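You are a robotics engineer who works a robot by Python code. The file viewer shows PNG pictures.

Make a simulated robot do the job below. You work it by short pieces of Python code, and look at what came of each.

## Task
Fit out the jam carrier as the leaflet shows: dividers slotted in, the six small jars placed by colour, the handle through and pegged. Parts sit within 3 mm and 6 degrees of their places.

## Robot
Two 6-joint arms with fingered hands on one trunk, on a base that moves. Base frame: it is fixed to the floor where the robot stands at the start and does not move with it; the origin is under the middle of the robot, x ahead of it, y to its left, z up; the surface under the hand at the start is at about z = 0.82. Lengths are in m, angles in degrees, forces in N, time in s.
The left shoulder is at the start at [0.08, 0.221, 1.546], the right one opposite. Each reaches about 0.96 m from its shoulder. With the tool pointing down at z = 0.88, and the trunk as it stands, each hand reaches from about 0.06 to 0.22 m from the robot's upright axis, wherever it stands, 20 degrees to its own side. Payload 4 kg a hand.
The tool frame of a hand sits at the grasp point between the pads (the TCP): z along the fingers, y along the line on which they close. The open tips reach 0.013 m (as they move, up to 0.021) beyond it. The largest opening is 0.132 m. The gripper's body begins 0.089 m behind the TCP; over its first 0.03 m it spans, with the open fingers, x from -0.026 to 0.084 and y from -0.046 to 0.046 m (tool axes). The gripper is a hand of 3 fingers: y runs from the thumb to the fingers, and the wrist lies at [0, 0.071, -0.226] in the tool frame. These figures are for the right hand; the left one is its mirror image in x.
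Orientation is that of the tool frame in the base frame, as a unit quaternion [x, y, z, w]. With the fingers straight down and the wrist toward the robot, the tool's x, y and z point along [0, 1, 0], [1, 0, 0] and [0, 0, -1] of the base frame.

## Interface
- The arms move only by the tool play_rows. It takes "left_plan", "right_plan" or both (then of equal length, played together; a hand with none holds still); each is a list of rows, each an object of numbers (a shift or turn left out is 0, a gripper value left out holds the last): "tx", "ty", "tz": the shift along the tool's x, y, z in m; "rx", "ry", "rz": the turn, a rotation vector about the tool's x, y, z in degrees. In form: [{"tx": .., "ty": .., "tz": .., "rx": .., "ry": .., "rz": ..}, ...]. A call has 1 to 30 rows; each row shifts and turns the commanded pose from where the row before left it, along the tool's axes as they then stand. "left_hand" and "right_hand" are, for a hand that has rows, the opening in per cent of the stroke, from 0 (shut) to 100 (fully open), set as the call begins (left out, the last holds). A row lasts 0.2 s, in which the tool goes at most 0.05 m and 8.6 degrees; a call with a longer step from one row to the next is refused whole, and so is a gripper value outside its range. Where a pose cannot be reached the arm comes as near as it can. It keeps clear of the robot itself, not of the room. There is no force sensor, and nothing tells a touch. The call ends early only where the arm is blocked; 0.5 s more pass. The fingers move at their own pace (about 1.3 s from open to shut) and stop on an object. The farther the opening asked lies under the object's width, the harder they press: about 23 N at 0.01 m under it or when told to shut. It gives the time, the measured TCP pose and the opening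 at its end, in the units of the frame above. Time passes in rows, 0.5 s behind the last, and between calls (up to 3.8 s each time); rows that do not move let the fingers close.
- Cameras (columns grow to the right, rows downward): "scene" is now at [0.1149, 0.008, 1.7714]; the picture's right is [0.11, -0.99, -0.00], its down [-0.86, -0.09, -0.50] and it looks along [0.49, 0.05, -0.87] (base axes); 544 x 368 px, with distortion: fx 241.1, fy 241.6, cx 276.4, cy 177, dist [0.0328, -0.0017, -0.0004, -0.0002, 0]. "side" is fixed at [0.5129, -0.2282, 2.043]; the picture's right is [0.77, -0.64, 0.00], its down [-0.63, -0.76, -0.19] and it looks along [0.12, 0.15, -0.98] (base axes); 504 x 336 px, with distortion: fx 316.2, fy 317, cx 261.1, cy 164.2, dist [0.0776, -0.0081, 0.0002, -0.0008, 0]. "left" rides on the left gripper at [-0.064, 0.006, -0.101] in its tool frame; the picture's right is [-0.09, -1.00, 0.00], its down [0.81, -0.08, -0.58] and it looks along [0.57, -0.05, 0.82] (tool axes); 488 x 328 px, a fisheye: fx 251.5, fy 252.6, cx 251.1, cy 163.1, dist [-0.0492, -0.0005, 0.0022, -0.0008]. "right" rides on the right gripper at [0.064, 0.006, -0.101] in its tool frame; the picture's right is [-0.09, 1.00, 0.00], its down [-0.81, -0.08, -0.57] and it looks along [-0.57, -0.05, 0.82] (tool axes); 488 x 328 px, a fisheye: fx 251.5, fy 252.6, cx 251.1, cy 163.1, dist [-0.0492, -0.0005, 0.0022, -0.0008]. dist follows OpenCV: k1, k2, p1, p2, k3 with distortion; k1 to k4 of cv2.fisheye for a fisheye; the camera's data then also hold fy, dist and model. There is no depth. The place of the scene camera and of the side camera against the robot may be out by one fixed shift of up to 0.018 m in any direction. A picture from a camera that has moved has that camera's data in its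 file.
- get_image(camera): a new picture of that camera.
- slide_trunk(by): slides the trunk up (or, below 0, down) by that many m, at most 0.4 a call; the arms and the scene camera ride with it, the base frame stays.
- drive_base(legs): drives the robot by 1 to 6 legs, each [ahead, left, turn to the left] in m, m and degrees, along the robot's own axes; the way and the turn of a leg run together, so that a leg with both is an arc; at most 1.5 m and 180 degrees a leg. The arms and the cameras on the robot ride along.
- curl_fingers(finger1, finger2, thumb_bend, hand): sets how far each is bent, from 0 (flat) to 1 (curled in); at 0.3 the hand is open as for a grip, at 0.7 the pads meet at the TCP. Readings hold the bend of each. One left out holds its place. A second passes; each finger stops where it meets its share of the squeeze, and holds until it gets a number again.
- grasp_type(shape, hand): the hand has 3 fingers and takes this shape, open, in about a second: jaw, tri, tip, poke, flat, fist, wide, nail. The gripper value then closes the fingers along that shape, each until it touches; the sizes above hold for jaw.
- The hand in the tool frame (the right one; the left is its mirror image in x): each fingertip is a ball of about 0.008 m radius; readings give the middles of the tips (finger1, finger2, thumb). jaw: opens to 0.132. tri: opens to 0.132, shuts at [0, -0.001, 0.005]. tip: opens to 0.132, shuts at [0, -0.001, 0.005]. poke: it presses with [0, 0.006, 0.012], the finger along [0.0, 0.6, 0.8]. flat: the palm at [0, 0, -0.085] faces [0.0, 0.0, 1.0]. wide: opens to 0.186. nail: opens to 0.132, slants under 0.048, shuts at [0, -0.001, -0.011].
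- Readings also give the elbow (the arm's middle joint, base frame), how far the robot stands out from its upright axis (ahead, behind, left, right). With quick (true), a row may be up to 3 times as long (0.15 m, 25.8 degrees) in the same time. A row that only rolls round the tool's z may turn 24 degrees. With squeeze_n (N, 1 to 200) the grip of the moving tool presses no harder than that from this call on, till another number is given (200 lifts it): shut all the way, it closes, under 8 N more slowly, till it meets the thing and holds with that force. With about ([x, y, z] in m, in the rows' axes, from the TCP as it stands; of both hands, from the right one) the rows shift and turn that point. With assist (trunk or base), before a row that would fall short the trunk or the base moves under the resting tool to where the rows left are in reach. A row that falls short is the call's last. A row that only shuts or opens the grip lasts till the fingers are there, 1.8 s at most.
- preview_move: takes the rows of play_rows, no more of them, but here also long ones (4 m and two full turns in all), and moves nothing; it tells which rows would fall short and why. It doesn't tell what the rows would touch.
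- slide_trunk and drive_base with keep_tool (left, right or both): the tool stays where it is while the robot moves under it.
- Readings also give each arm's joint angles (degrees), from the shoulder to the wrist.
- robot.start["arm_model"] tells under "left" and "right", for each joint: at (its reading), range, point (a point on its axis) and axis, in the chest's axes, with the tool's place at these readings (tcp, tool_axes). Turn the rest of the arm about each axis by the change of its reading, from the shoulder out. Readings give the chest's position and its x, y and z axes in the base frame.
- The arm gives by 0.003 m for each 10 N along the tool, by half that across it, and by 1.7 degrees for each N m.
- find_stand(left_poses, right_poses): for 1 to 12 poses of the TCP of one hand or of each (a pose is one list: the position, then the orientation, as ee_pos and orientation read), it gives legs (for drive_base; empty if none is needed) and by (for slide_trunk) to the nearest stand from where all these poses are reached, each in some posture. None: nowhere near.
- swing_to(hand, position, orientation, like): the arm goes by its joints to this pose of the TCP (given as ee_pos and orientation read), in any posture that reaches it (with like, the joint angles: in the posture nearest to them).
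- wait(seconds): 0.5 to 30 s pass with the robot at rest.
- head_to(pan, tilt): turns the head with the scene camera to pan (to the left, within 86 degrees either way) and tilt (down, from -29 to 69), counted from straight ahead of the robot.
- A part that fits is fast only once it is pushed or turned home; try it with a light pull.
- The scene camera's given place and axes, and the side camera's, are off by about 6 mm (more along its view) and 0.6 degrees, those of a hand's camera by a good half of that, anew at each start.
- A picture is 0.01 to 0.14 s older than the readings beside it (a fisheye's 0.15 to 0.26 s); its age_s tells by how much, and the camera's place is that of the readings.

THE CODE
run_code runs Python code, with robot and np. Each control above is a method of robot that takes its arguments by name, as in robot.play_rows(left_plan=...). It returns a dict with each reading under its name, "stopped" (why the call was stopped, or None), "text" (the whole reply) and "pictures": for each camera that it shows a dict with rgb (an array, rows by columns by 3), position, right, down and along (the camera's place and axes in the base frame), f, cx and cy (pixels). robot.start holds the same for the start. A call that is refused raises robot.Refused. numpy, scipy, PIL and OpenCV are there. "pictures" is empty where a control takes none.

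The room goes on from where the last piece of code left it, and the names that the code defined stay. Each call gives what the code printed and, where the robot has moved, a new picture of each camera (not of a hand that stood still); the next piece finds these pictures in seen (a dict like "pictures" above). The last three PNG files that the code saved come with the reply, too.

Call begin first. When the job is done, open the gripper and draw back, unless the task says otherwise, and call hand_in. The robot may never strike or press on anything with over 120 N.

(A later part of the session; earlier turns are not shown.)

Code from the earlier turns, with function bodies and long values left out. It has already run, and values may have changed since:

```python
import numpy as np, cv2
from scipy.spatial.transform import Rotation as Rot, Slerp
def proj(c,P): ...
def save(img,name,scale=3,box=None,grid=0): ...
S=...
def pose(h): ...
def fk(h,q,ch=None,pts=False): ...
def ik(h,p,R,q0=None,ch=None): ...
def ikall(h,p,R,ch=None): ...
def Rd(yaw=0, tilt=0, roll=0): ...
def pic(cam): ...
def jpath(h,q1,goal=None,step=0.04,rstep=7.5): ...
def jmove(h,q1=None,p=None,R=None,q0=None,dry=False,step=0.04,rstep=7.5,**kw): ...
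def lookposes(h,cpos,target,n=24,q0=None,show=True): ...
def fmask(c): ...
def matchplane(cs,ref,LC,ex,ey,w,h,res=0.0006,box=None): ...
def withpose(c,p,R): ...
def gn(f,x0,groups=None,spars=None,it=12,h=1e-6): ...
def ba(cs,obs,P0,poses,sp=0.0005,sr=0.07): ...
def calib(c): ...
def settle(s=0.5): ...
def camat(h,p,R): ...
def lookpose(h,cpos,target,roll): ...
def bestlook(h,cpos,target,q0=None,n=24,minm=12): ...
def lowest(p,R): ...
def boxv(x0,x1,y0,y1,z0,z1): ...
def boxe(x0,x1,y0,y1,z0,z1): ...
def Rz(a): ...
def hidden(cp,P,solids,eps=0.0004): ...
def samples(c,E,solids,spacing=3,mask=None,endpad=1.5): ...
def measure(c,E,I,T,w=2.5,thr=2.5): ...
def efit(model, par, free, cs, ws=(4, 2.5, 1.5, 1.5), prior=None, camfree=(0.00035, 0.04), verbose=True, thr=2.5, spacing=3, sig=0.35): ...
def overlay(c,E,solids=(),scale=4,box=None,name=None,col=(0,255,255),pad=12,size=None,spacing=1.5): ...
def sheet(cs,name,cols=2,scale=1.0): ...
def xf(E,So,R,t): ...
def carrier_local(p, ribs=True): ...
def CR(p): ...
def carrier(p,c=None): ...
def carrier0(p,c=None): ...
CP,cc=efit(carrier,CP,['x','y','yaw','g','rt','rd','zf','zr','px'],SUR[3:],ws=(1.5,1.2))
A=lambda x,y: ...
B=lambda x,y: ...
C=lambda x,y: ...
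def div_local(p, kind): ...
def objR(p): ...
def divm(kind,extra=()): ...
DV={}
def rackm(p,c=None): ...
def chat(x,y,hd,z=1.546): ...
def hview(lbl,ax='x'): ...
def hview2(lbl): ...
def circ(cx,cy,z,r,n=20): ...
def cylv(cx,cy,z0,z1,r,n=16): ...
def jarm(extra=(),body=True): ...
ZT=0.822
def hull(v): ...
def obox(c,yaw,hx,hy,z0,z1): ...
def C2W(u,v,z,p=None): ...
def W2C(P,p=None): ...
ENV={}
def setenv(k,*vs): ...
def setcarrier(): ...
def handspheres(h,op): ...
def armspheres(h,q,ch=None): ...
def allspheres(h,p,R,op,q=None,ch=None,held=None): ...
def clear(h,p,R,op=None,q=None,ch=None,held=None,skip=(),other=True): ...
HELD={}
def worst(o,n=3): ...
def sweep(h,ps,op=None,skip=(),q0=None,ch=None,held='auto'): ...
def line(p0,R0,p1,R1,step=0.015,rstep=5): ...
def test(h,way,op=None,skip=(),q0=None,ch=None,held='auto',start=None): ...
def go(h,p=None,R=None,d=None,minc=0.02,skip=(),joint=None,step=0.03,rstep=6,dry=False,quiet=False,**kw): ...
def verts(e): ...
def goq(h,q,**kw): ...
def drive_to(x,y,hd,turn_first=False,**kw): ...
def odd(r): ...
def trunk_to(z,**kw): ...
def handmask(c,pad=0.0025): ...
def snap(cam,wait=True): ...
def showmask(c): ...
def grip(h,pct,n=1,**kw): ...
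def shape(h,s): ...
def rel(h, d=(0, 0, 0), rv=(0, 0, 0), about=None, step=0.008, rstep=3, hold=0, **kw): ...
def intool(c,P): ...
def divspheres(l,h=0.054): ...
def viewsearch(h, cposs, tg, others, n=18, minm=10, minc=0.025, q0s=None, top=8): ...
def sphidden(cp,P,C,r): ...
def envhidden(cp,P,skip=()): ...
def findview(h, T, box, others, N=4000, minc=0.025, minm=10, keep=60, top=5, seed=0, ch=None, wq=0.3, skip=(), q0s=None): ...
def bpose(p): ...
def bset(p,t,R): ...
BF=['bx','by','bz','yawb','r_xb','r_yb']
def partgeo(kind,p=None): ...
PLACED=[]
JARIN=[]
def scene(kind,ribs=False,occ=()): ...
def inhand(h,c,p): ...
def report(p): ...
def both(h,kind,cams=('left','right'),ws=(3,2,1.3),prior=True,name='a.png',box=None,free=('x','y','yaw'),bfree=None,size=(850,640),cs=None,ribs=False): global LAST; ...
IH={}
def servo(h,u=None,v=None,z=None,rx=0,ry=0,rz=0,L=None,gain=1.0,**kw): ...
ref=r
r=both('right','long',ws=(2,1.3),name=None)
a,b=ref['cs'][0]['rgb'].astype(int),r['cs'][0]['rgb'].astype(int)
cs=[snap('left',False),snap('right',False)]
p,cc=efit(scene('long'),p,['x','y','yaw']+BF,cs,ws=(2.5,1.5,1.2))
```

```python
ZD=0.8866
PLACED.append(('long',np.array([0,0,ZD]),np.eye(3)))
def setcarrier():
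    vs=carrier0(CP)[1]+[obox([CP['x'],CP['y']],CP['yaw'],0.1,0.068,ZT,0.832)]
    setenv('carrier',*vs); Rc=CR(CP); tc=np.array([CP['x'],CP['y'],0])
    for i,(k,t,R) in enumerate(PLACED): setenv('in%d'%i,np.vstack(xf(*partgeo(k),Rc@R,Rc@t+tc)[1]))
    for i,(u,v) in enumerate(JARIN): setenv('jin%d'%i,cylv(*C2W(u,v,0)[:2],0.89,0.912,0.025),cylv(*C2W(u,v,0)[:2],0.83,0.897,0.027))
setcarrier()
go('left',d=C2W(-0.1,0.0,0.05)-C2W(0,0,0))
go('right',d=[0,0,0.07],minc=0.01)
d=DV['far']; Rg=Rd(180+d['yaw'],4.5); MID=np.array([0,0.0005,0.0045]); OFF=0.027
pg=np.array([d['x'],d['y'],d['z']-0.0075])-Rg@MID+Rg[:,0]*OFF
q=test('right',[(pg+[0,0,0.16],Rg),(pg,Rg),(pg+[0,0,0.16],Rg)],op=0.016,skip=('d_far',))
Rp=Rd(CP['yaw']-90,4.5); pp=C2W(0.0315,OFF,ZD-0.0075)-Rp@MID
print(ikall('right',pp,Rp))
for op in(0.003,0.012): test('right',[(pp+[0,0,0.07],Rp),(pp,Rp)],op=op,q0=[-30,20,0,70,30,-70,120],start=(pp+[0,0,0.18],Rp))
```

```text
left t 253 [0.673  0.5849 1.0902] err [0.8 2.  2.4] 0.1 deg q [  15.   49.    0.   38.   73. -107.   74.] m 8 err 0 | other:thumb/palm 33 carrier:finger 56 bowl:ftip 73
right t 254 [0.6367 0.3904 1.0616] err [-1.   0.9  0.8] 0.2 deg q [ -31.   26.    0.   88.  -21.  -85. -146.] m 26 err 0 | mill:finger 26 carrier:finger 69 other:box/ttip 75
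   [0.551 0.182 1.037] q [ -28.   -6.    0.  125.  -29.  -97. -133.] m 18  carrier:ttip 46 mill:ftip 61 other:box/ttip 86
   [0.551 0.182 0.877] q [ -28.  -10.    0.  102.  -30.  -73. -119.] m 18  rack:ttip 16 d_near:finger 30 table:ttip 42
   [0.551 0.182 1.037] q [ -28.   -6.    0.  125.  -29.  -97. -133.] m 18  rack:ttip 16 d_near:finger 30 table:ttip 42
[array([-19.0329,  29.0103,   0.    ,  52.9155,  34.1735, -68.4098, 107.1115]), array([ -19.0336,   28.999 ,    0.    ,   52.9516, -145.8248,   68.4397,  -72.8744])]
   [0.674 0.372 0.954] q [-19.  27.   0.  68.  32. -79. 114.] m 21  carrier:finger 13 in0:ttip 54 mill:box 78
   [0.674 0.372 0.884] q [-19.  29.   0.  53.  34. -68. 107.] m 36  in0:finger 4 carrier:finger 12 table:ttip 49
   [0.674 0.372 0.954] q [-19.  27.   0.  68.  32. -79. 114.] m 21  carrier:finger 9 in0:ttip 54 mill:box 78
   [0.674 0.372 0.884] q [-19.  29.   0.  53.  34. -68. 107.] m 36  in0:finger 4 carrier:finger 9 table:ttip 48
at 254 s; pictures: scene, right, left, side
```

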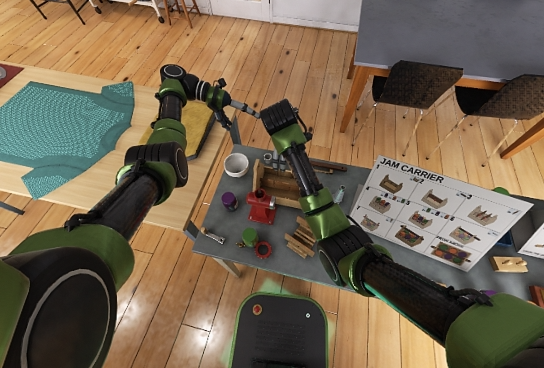

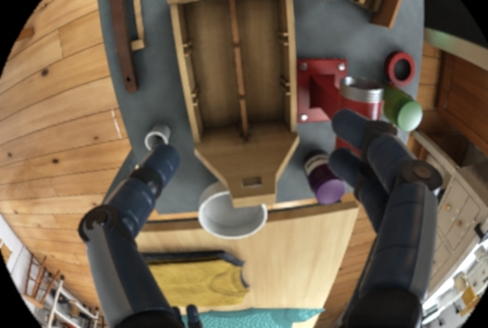

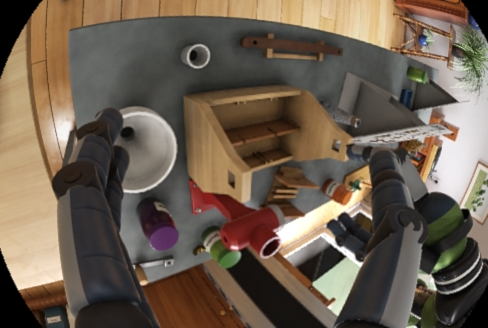

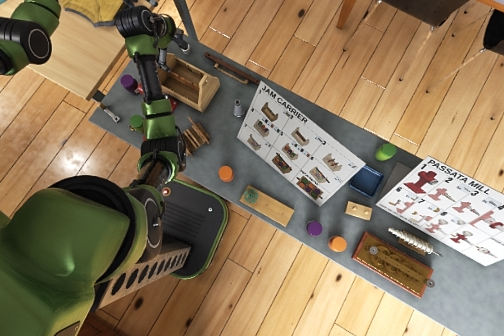

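```python
RACKBOX=[obox([0.5108,0.2104],-1.57,0.039,0.058,0.82,0.846)]
def rackfit(cs,keys,free=('x','y','z'),ws=(3,2,1.3)):
    def m(p,c=None):
        E=[];So=list(RACKBOX)
        for k in keys:
            q=dict(DV[k]); q.update({a:p[a+'_'+k] for a in('x','y','yaw')}); q['z']=p['z']; e,s=divm('cross')(q); E+=e; So+=s
        return E,So
    p={a+'_'+k:DV[k][a] for k in keys for a in('x','y','yaw')}; p['z']=DV[keys[0]]['z']
    fr=[a+'_'+k for k in keys for a in free if a!='z']+(['z'] if 'z' in free else [])
    p,cc=efit(m,p,fr,cs,ws=ws,camfree=None if len(cs)==1 else (0.00035,0.04)); return p,cc,m
grip('right',14)
go('right',C2W(0.08,-0.06,1.07),Rg)
go('right',pg+[0,0,0.12],Rg); c1=snap('right')
go('right',pg+[0,0,0.03],Rg,minc=0.005,step=0.02); c2=snap('right')
p,cc,m=rackfit([c1,c2],['far','near'],('x','y','z','yaw'))
def toward(h,c,P,want):
    # shift (base axes) that brings the point P to the place 'want' in the tool
    tp,tR=c['tool']; return np.array(P)-(tp+tR@np.array(want))
want=MID+[-OFF,0,0]
p,cc,m=rackfit([c2],['far','near'])
dd=toward('right',c2,[p['x_far'],p['y_far'],p['z']-0.0075],want); print(dd)
rel('right',dd+[0,0,0.004],step=0.006)
c=snap('right'); p,cc,m=rackfit([c],['far','near']); dd=toward('right',c,[p['x_far'],p['y_far'],p['z']-0.0075],want); print(dd)
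rel('right',dd,step=0.004)
c=snap('right'); p,cc,m=rackfit([c],['far','near']); dd=toward('right',c,[p['x_far'],p['y_far'],p['z']-0.0075],want); print(dd)
overlay(c,*m(p),scale=3,box=(100,0,400,328),name='a.png',spacing=3);
```

```text
right t 257 [0.6094 0.2954 1.0693] err [-0.7  0.8 -0.7] 0.5 deg q [ -30.   15.    0.  106.  -30.  -99. -132.] m 16 err 0 | carrier:ttip 62 mill:ftip 65 other:box/ttip 85
right t 259 [0.5501 0.1779 0.9971] err [-1.1 -4.5 -0. ] 0.2 deg q [ -28.   -8.    0.  120.  -29.  -91. -129.] m 16 err 0 | carrier:ttip 46 mill:ftip 73 cone:thumb 99
right t 261 [0.5519 0.1867 0.9077] err [0.7 4.3 0.6] 0.4 deg q [ -28.   -9.    0.  106.  -30.  -78. -121.] m 24 err 0 | d_far:ttip 13 d_near:finger 36 rack:ttip 46
n 347 med px 0.15 x_far=0.5502(0.0003) y_far=0.2092(0.0006) yaw_far=-1.54(0.08) x_near=0.4702(0.0005) y_near=0.2122(0.0004) yaw_near=-1.68(0.30) z=0.8810(0.0008)
n 202 med px 0.15 x_far=0.5501(0.0001) y_far=0.2096(0.0006) x_near=0.4699(0.0005) y_near=0.2122(0.0003) z=0.8808(0.0008)
[-0.0023 -0.004  -0.03  ]
n 226 med px 0.20 x_far=0.5508(0.0001) y_far=0.2081(0.0008) x_near=0.4710(0.0005) y_near=0.2114(0.0002) z=0.8812(0.0006)
[ 0.0008 -0.0005 -0.0031]
n 221 med px 0.23 x_far=0.5507(0.0001) y_far=0.2082(0.0006) x_near=0.4711(0.0005) y_near=0.2115(0.0002) z=0.8818(0.0006)
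[ 0.0002  0.0002 -0.0001]
at 265 s; pictures: scene, right, side, a.png
```

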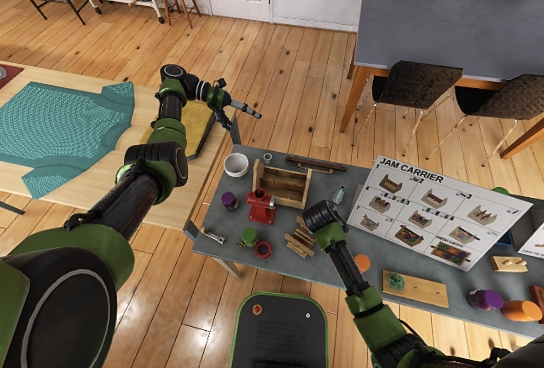

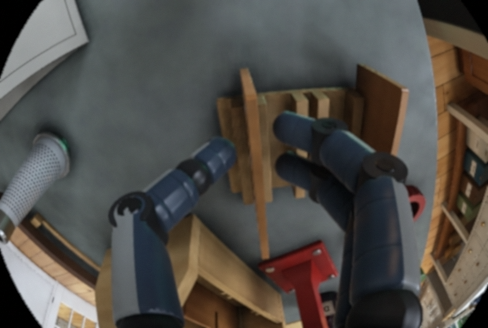

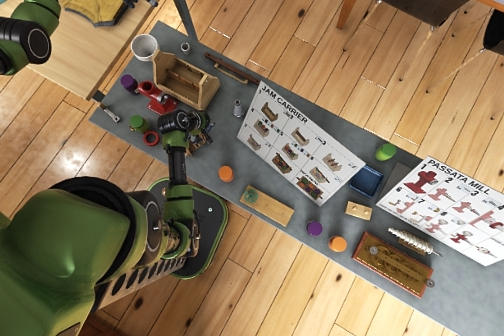

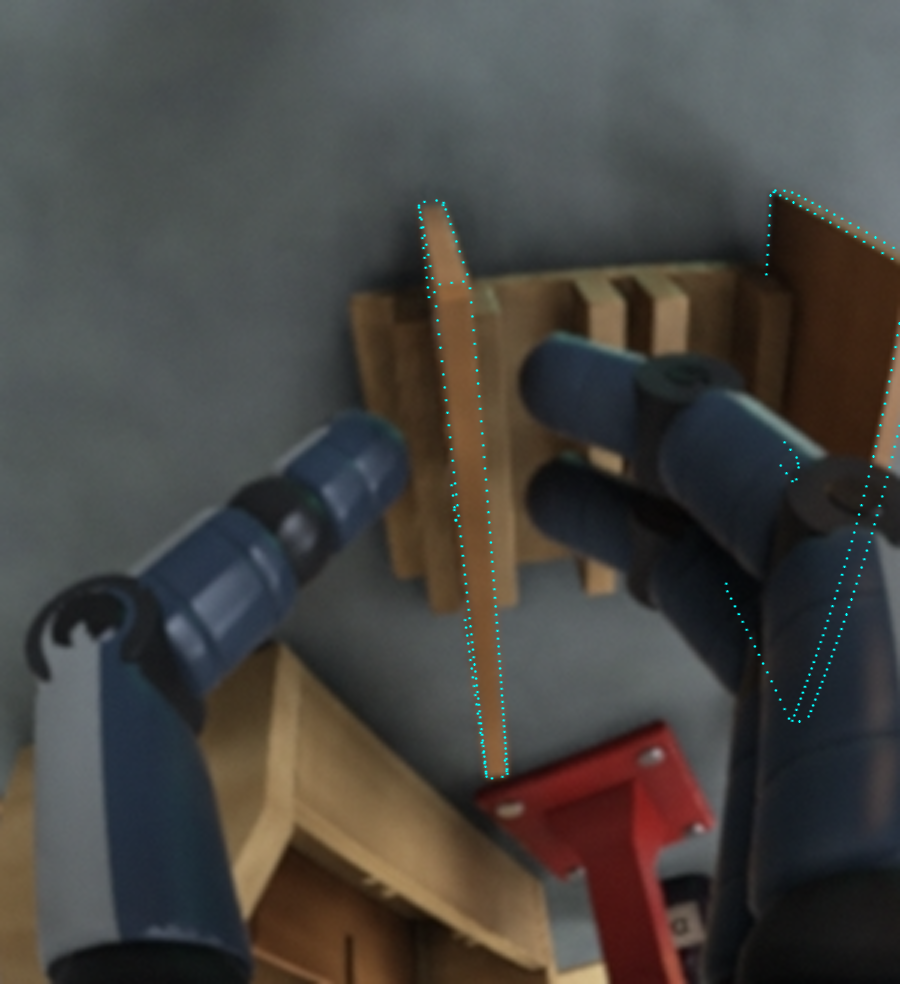

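```python
grip('right',0,4); print(S['right_opening'],S['right_fingertips'])
rel('right',[0,0,0.03],step=0.005); rel('right',[0,0,0.05],step=0.01)
ENV.pop('d_far')
def divspheres(l,off=0):
    P=np.array([[x+off,0,z] for x in np.linspace(-l+0.005,l-0.005,7) for z in(0.003,0.025,0.046)]); return P,np.full(len(P),0.006)
HELD['right']=divspheres(0.0595,-OFF)
c=snap('right'); print(S['right_opening'])
save(c,'a.png',3,(100,0,400,328))
p0,R0=pose('right')
qa=ik('right',p0+[0,0,0.12],R0)[0]; print(qa)
qb=ik('right',pp+[0,0,0.19],Rp,[-19,27,0,68,32,-79,114])[0]; print(qb)
for s in np.linspace(0,1,7):
    q=qa+(qb-qa)*s; p_,R_=fk('right',q); print(q.round(0),p_.round(3),R_[:,2].round(2),worst(clear('right',p_,R_,q=q,held=HELD['right'])))
```

```text
0.001 [[0.0121, 0.008, 0.005], [-0.0119, 0.0079, 0.005], [-0.0006, -0.0077, 0.0026]]
0.001
[ -27.6097   -2.0185    0.      128.9761  -29.8636 -103.9726 -136.7775]
[-19.1561  30.0143   0.      83.17    31.5607 -94.842  124.2391]
[ -28.   -2.    0.  129.  -30. -104. -137.] [0.551 0.182 1.078] [-0.08 -0.   -1.  ] mill:held 85 carrier:held 98 oA:held 125
[ -26.    3.    0.  121.  -20. -102.  -93.] [0.571 0.293 1.082] [-0.08  0.5  -0.87] mill:held 56 carrier:held 58 gA:held 124
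[ -25.    9.    0.  114.   -9. -101.  -50.] [0.622 0.37  1.107] [ 0.15  0.77 -0.62] mill:held 69 carrier:held 74 other:held/ttip 98
[-23.  14.   0. 106.   1. -99.  -6.] [0.686 0.399 1.122] [ 0.48  0.73 -0.49] other:held/ttip 69 carrier:held 104 mill:thumb 116
[-22.  19.   0.  98.  11. -98.  37.] [0.73  0.391 1.108] [ 0.67  0.44 -0.6 ] carrier:held 75 other:held/ttip 97 mill:thumb 118
[-21.  25.   0.  91.  21. -96.  81.] [0.725 0.373 1.081] [ 0.52  0.11 -0.85] carrier:held 16 cone:held 104 mill:held 107
[-19.  30.   0.  83.  32. -95. 124.] [0.674 0.372 1.074] [ 0.03 -0.07 -1.  ] mill:held 48 carrier:held 51 other:thumb/ttip 101
at 271 s; pictures: scene, right, side, a.png
```

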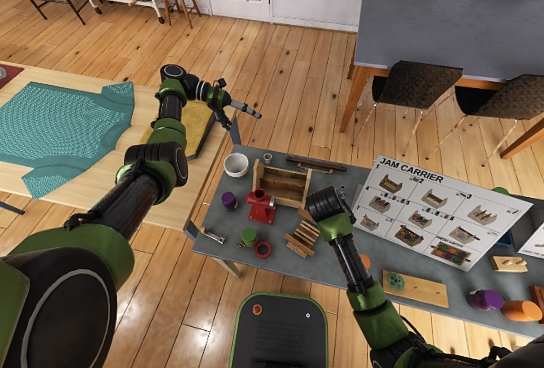

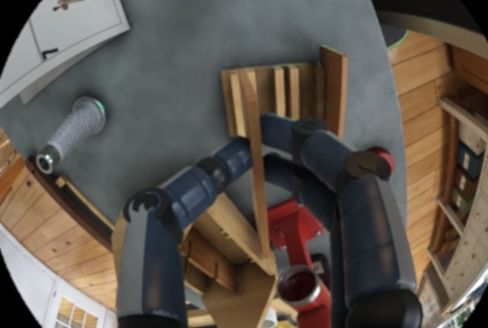

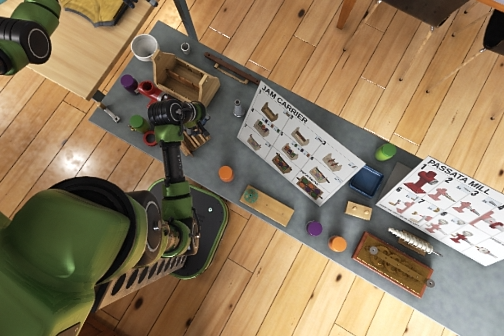

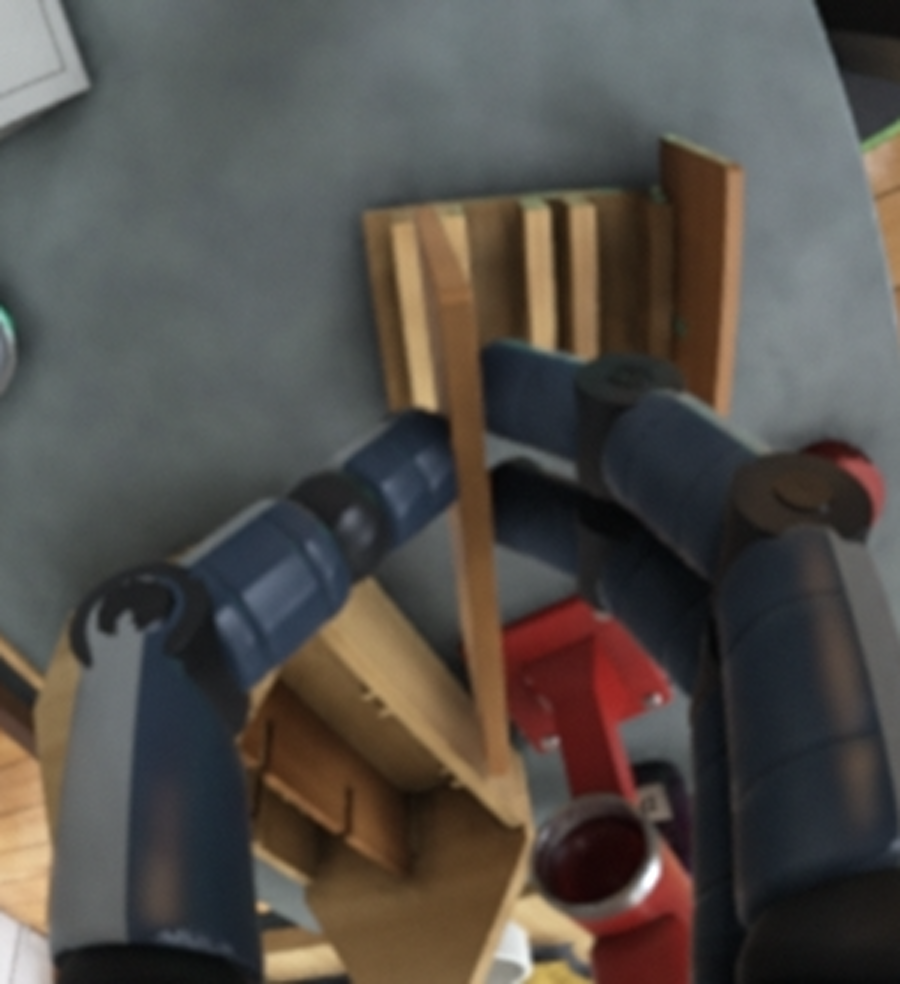

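```python
go('right',d=[0,0,0.135],step=0.025)
go('right',pp+[-0.04,-0.07,0.225],Rp,joint=[-19,20,0,100,32,-100,124],minc=0.03,step=0.03,rstep=7.5)
go('right',pp+[0,0,0.19],Rp)
T=[C2W(*a) for a in((0.028,0.055,0.876),(0.028,-0.055,0.878),(0.028,0,0.89),(0.028,-0.055,0.93),(0.028,0.055,0.93),(0.028,-0.02,0.92),(0.028,0.0,0.905))]
oth=[(pp+[0,0,z],Rp) for z in(0.19,0.12,0,0.06)]
VS=findview('left',T,[(-0.16,0.0),(-0.2,0.2),(0.97,1.15)],oth,minc=0.02)
```

```text
right t 272 [0.55   0.1799 1.0932] err [-1.3 -2.1  0. ] 0.3 deg q [ -28.   -1.    0.  130.  -30. -106. -138.] m 9 err 0 | carrier:held 53 rack:held 58 d_near:ftip 66
right t 281 [0.6333 0.3031 1.1096] err [-0.7  1.6  1.1] 0.2 deg q [ -17.   21.    0.  104.   34. -106.  129.] m 9 err 0 | carrier:held 48 mill:held 69 other:held/ttip 105
right t 282 [0.676  0.3723 1.073 ] err [ 2.   0.8 -0.5] 0.1 deg q [-19.  30.   0.  83.  32. -95. 124.] m 9 err 0 | carrier:held 43 mill:held 48 other:thumb/ttip 100
0 s 0.68 xxxxxxx cam [-0.133  0.163  1.065] [ -3.  38.   0.  50.  42. -65. 133.] carrier:ftip 25 other: 50
1 s 0.67 xxxxxxx cam [-0.13   0.091  1.114] [ -4.  33.   0.  72.  33. -90. 157.] other: 20 carrier:ftip 55
2 s 0.60 xxxx.xx cam [-0.057 -0.059  1.093] [   3.   13.    0.   85.   36. -103.  -25.] carrier:thumb 22 other: 23
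3 s 0.54 xxxxxxx cam [-0.153  0.107  1.128] [ -3.  29.   0.  78.  32. -79. 148.] carrier:ftip 38 other: 39
4 s 0.52 xxxxxxx cam [-0.155  0.091  1.136] [  1.  20.   0.  88.  48. -67. 134.] carrier:ftip 24 other: 31
at 282 s; pictures: scene, right, side
```

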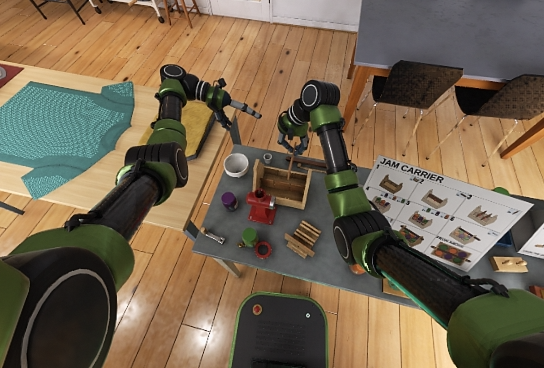

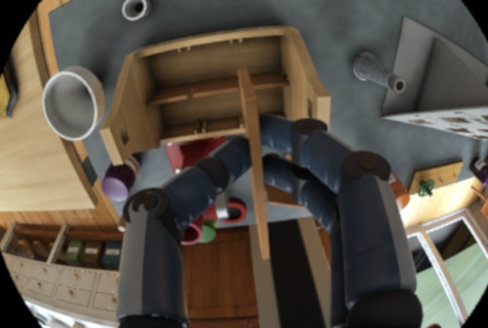

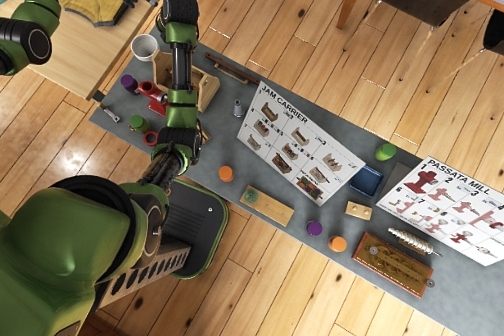

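```python
p,R,q=VS[3]
go('left',p+[0,0,0.04],R,joint=q,minc=0.025); go('left',p,R)
go('right',pp+[0,0,0.10],Rp,minc=0.008,step=0.02)
IH['right']=(np.array([-OFF,0.001,-0.0035]),Rot.from_euler('x',180+4.5,degrees=True).as_matrix())
r=both('right','cross',ws=(6,4,2,1.3))
```

```text
left t 286 [0.6728 0.4875 1.0832] err [-0.1 -1.6  0.6] 0.4 deg q [ -3.  30.   0.  82.  31. -84. 151.] m 8 err 0 | other:box/palm 35 carrier:ftip 62 mill:ftip 92
left t 287 [0.6719 0.4914 1.041 ] err [-1.   2.3 -1.6] 0.2 deg q [ -2.  29.   0.  78.  32. -79. 148.] m 21 err 0 | other:box/palm 34 carrier:ftip 38 mill:ftip 84
right t 289 [0.6739 0.3725 0.9852] err [-0.1  1.   1.7] 0.1 deg q [-19.  27.   0.  72.  32. -83. 117.] m 20 err 0 | carrier:finger 19 mill:held 33 other:palm/box 37
part in carrier: u 31.1 v -0.9 z 987.7 mm | rx 1.41 ry -0.17 rz 90.01
  carrier d mm -0.3 0.2 dyaw -0.02
  in hand mm [-28.1   0.9  -3. ] change mm [-1.1 -0.1  0.5] deg [1.27 0.17 0.07]
at 289 s; pictures: scene, right, left, side, a.png
```

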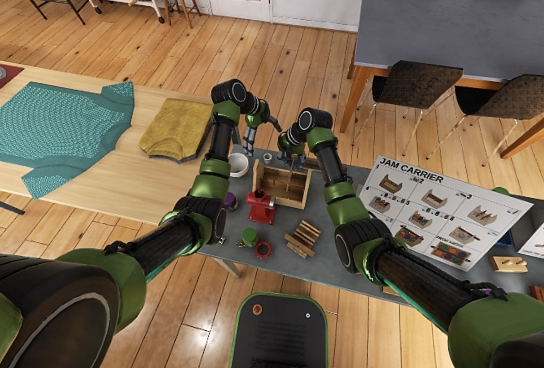

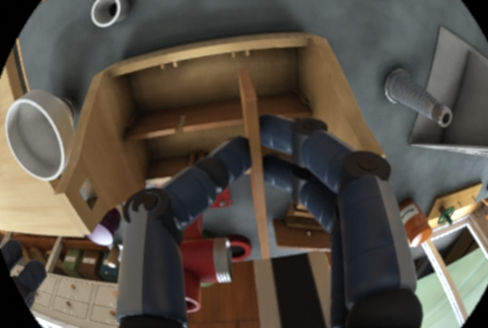

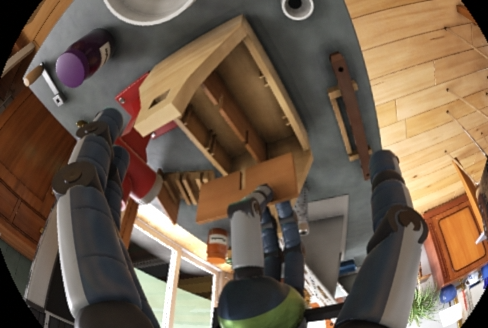

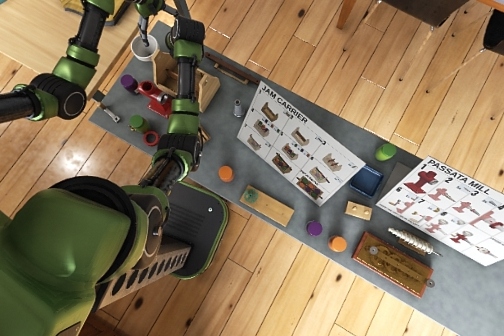

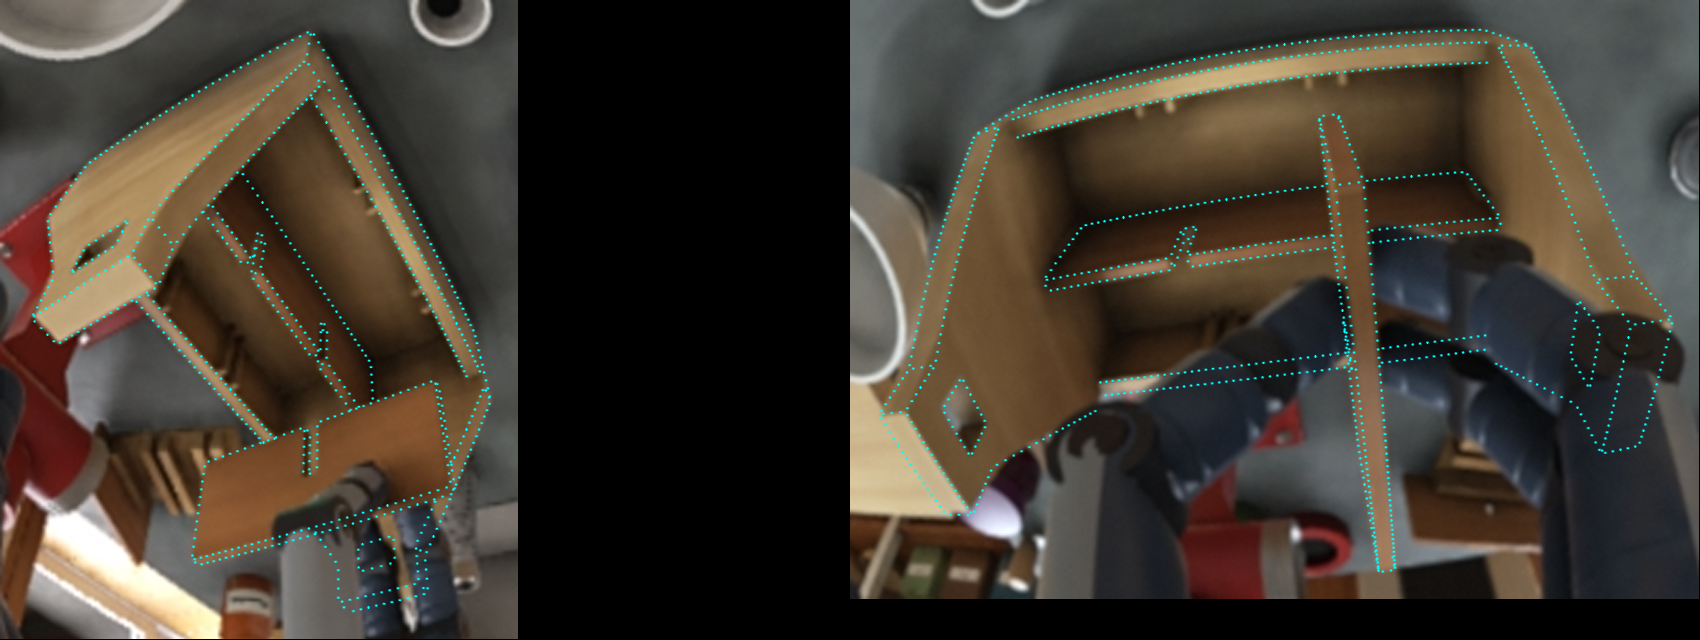

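```python
IH['right']=r['ih']
def low(L,dz):
    t,R=bpose(L['p']); return W2C(t+R@[0,0,-dz],L['p'])
def feed(h,kind,u,v,zs,rz,gain=0.6,tol=0.0018,step=0.003,**kw):
    global LAST
    for z in zs:
        cu=LAST['u']; a=LAST['a']
        servo(h,cu[0]+gain*(u-cu[0]),cu[1]+gain*(v-cu[1]),z,rx=a[0]*(1-gain*0.7),ry=a[1]*(1-gain*0.7),rz=a[2]+gain*((rz-a[2]+180)%360-180),step=step)
        r=both(h,kind,ws=(2,1.3),**kw); print('  low edge mm',(low(r,0.054)*1000).round(1),'open',S[h+'_opening'])
        dih=r['ih'][0]-IH[h][0]; dr=Rot.from_matrix(r['ih'][1]@IH[h][1].T).magnitude()*57.3
        if r['u'][2]-z>tol or np.abs(dih).max()>0.0013 or dr>1.8: print('CHECK'); return False
    return True
servo('right',0.0315,0,0.947,rz=90,step=0.01)
r=both('right','cross',name=None); IH['right']=r['ih']
feed('right','cross',0.0315,0,[0.943],90)
```

```text
-> move mm (u,v,z) [  0.4   0.9 -40.7] rot [-0.17 -1.41 -0.01]
part in carrier: u 31.1 v -0.7 z 947.8 mm | rx -0.08 ry -0.78 rz 90.00
  carrier d mm 0.3 0.4 dyaw 0.02
  in hand mm [-27.9   1.   -3. ] change mm [ 0.2  0.1 -0.1] deg [0.03 0.36 0.02]
  -> move mm (u,v,z) [ 0.2  0.4 -4.8] rot [-0.33  0.03  0.  ]
part in carrier: u 31.2 v -0.5 z 942.3 mm | rx -0.34 ry -0.08 rz 90.04
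  carrier d mm -0.7 0.6 dyaw -0.02
  in hand mm [-27.8   1.   -2.9] change mm [ 0.1 -0.   0.1] deg [-0.07 -0.09 -0.05]
  low edge mm [ 31.5  -0.4 888.3] open 0.0011
at 293 s; pictures: scene, right, side, a.png
```

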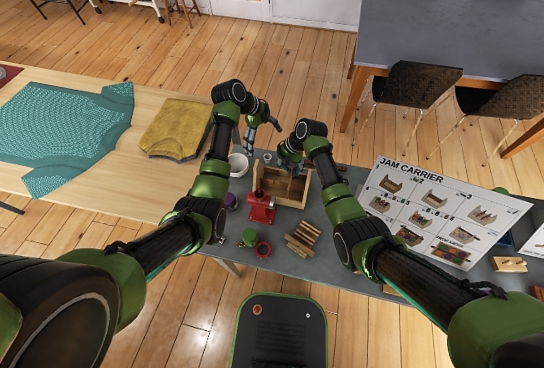

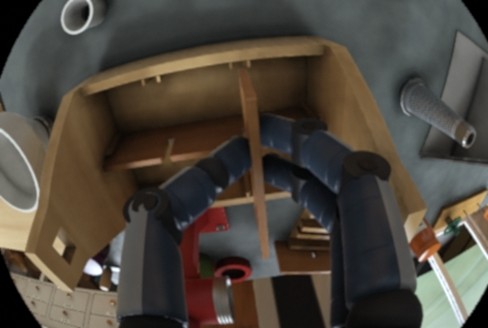

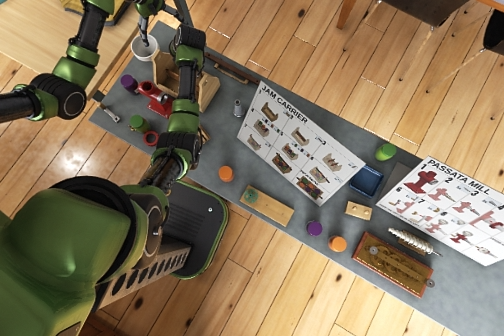

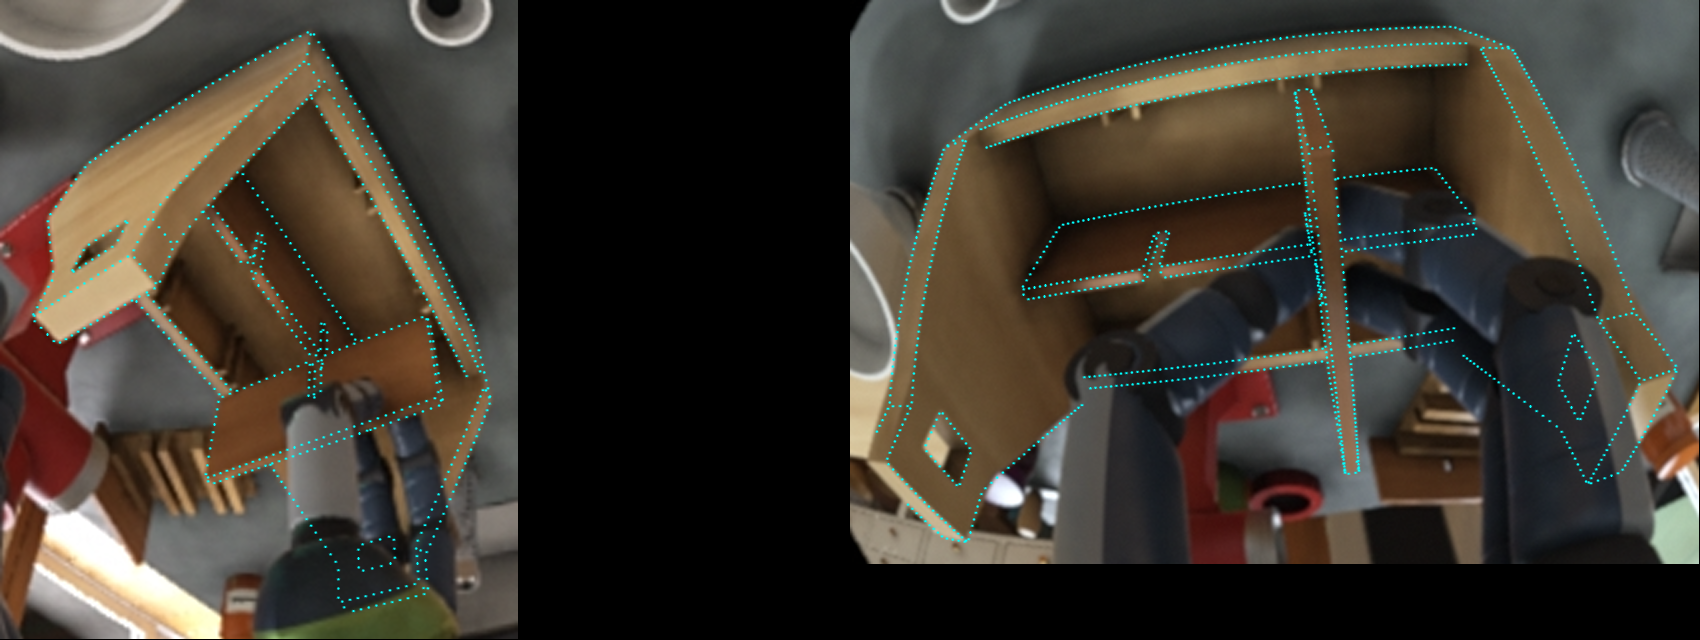

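```python
ok=feed('right','cross',0.0315,0,[0.936,0.930,0.924,0.916,0.910,0.900,0.891],90)
print(ok, worst(clear('right',*pose('right'),q=S['right_joint angles'],held=None)))
```

```text
-> move mm (u,v,z) [ 0.2  0.3 -6.3] rot [-0.03  0.14 -0.03]
part in carrier: u 32.5 v 0.1 z 937.0 mm | rx 0.31 ry -0.13 rz 90.00
  carrier d mm -0.3 0.5 dyaw 0.04
  in hand mm [-28.1   1.   -2.9] change mm [-0.2  0.   0.1] deg [0.03 0.17 0.01]
  low edge mm [ 32.2   0.2 883. ] open 0.0011
  -> move mm (u,v,z) [-0.6 -0.1 -7. ] rot [-0.06 -0.13  0.  ]
part in carrier: u 31.9 v -0.6 z 929.8 mm | rx 0.12 ry -0.29 rz 90.10
  carrier d mm -0.4 0.3 dyaw 0.07
  in hand mm [-28.   1.  -3.] change mm [-0.1  0.   0. ] deg [-0.07  0.29 -0.04]
  low edge mm [ 31.8  -0.3 875.8] open 0.0011
  -> move mm (u,v,z) [-0.2  0.4 -5.8] rot [-0.12 -0.05 -0.06]
part in carrier: u 30.3 v 1.3 z 925.7 mm | rx -1.49 ry 1.31 rz 90.17
  carrier d mm -1.1 -0.7 dyaw -0.12
  in hand mm [-27.5   0.3  -4. ] change mm [ 0.4 -0.7 -1. ] deg [-1.7  -1.21 -0.06]
  low edge mm [ 31.8   0.1 871.7] open 0.0007
CHECK
False carrier:finger 14 in0:ttip 21 other:cam/ttip 48
at 297 s; pictures: scene, right, side, a.png
```

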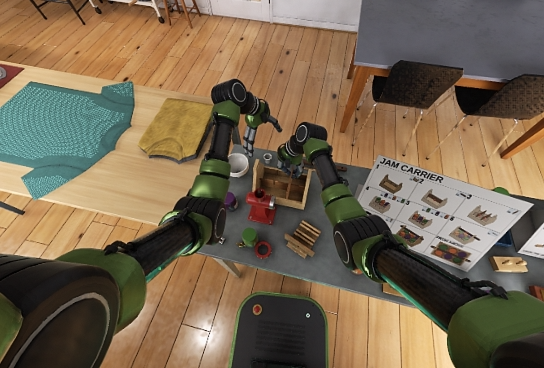

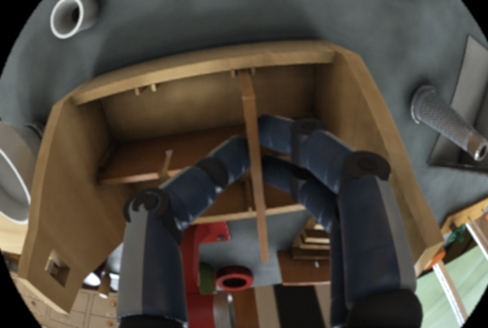

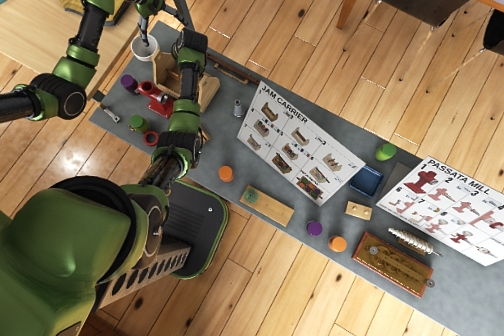

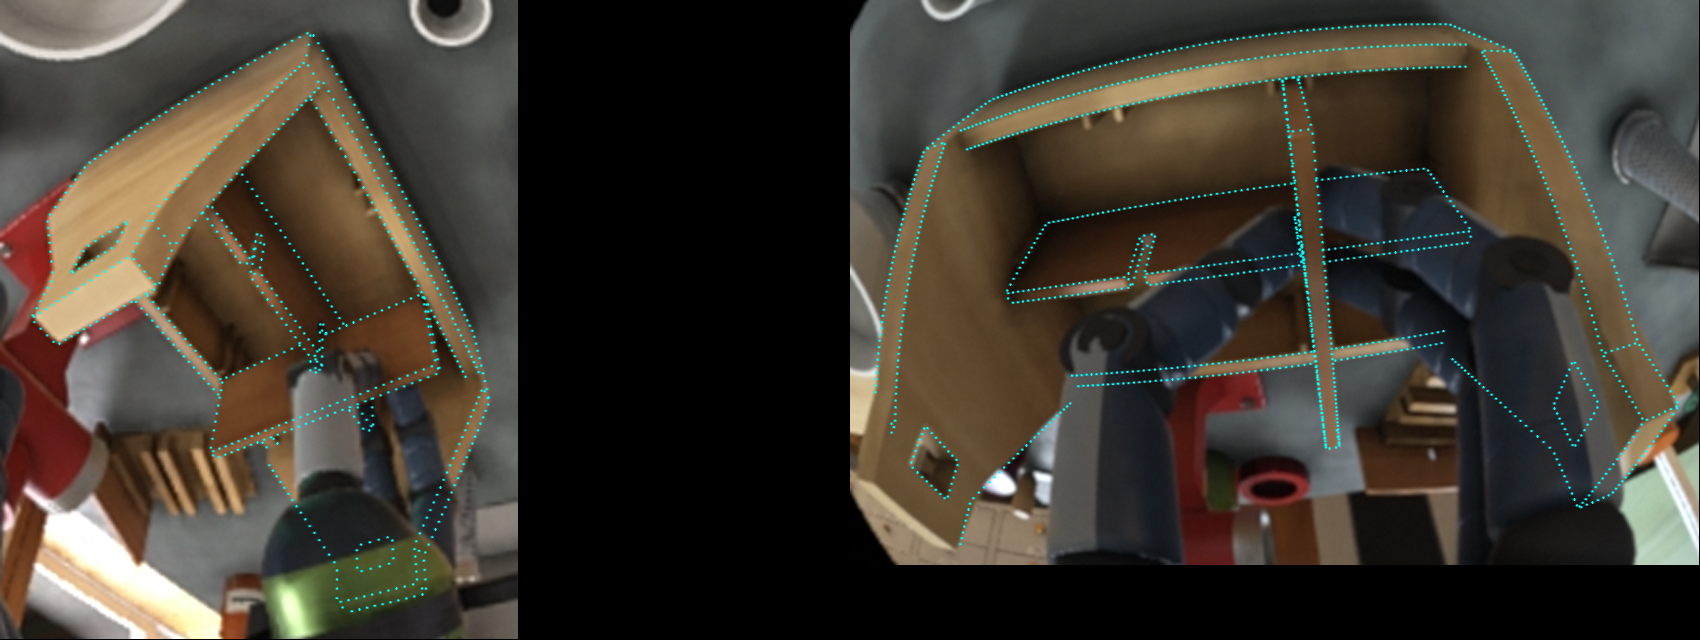

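```python
L0=LAST
def zoom(L,pts,name,half=22,scale=9,kind=None,ribs=True):
    ims=[]
    for c in L['cc']:
        for P in pts:
            u,v=proj(c,C2W(*P,L['p'])); u=int(np.clip(u,half,488-half)); v=int(np.clip(v,half,328-half)); box=(u-half,v-half,u+half,v+half)
            a=save(c,None,scale,box).astype(float); a=np.clip((a-np.percentile(a,1))*255/(np.percentile(a,99.5)-np.percentile(a,1)),0,255).astype(np.uint8)
            ims.append(a)
    sheet(ims,name,len(pts)*len(L['cc']) if len(pts)*len(L['cc'])<=4 else len(pts))
zoom(L0,[(0.0315,-0.058,0.874),(0.0315,0.058,0.874)],'b.png')
rel('right',[0,0,0.005],step=0.003)
r=both('right','cross',ws=(2,1.3),name=None); print(low(r,0.054))
zoom(r,[(0.0315,-0.058,0.874),(0.0315,0.058,0.874)],'c.png')
```

```text
part in carrier: u 29.7 v 0.9 z 928.6 mm | rx -1.90 ry -0.28 rz 89.97
  carrier d mm -0.7 -0.2 dyaw -0.20
  in hand mm [-27.9   0.1  -2.9] change mm [-0.  -1.   0.1] deg [-2.06  0.26  0.35]
[0.0315 0.0011 0.8747]
at 298 s; pictures: scene, right, side, b.png, c.png
```

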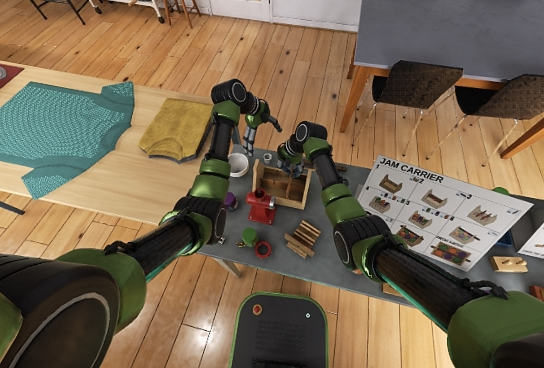

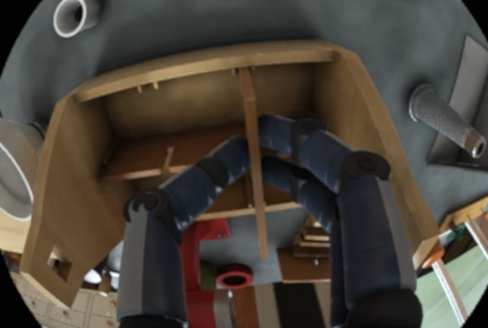

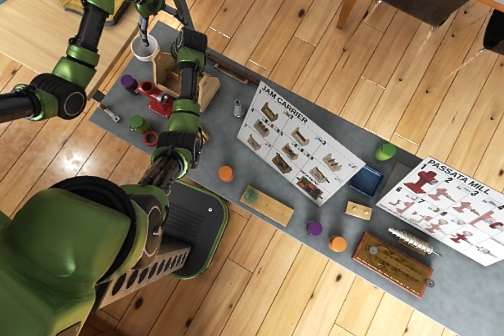

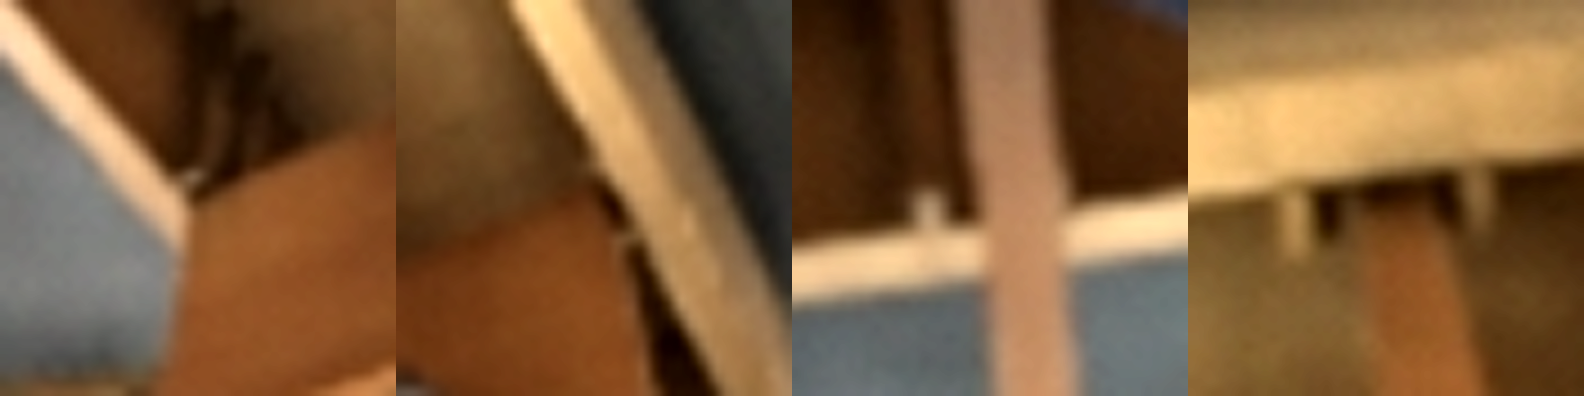

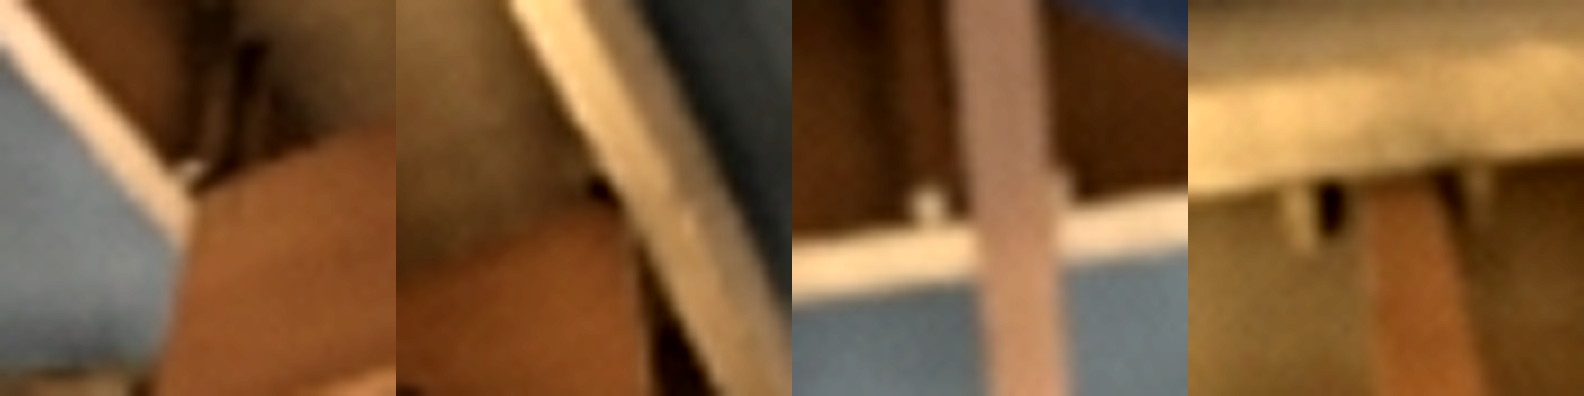

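```python
def adopt(L=None):
    p=(L or LAST)['p']; CP.update(x=p['x'],y=p['y'],yaw=p['yaw']); setcarrier()
adopt()
rel('right',CR(CP)@[0.0015,-0.0004,0.001],step=0.002)
r=both('right','cross',ws=(2,1.3),name=None); print(low(r,0.054))
cu=r['u']; lo=low(r,0.054)
rel('right',CR(CP)@[0.6*(0.0315-cu[0]),0.6*(0.0004-lo[1]),-0.005],step=0.002)
r=both('right','cross',ws=(2,1.3)); print(low(r,0.054))
zoom(r,[(0.0315,-0.058,0.874),(0.0315,0.058,0.874)],'c.png')
```

```text
part in carrier: u 31.2 v 0.6 z 929.0 mm | rx -1.77 ry -0.44 rz 89.98
  carrier d mm -0.2 -0.1 dyaw -0.01
  in hand mm [-27.9   0.1  -3. ] change mm [ 0. -1. -0.] deg [-1.94  0.42  0.33]
[0.0328 0.001  0.875 ]
part in carrier: u 32.1 v 0.6 z 923.3 mm | rx 0.31 ry -0.06 rz 89.94
  carrier d mm -0.4 -0.6 dyaw -0.04
  in hand mm [-27.8   0.5  -3. ] change mm [ 0.1 -0.5  0.1] deg [0.01 0.01 0.29]
[0.0318 0.0007 0.8693]
at 301 s; pictures: scene, right, side, a.png, c.png
```

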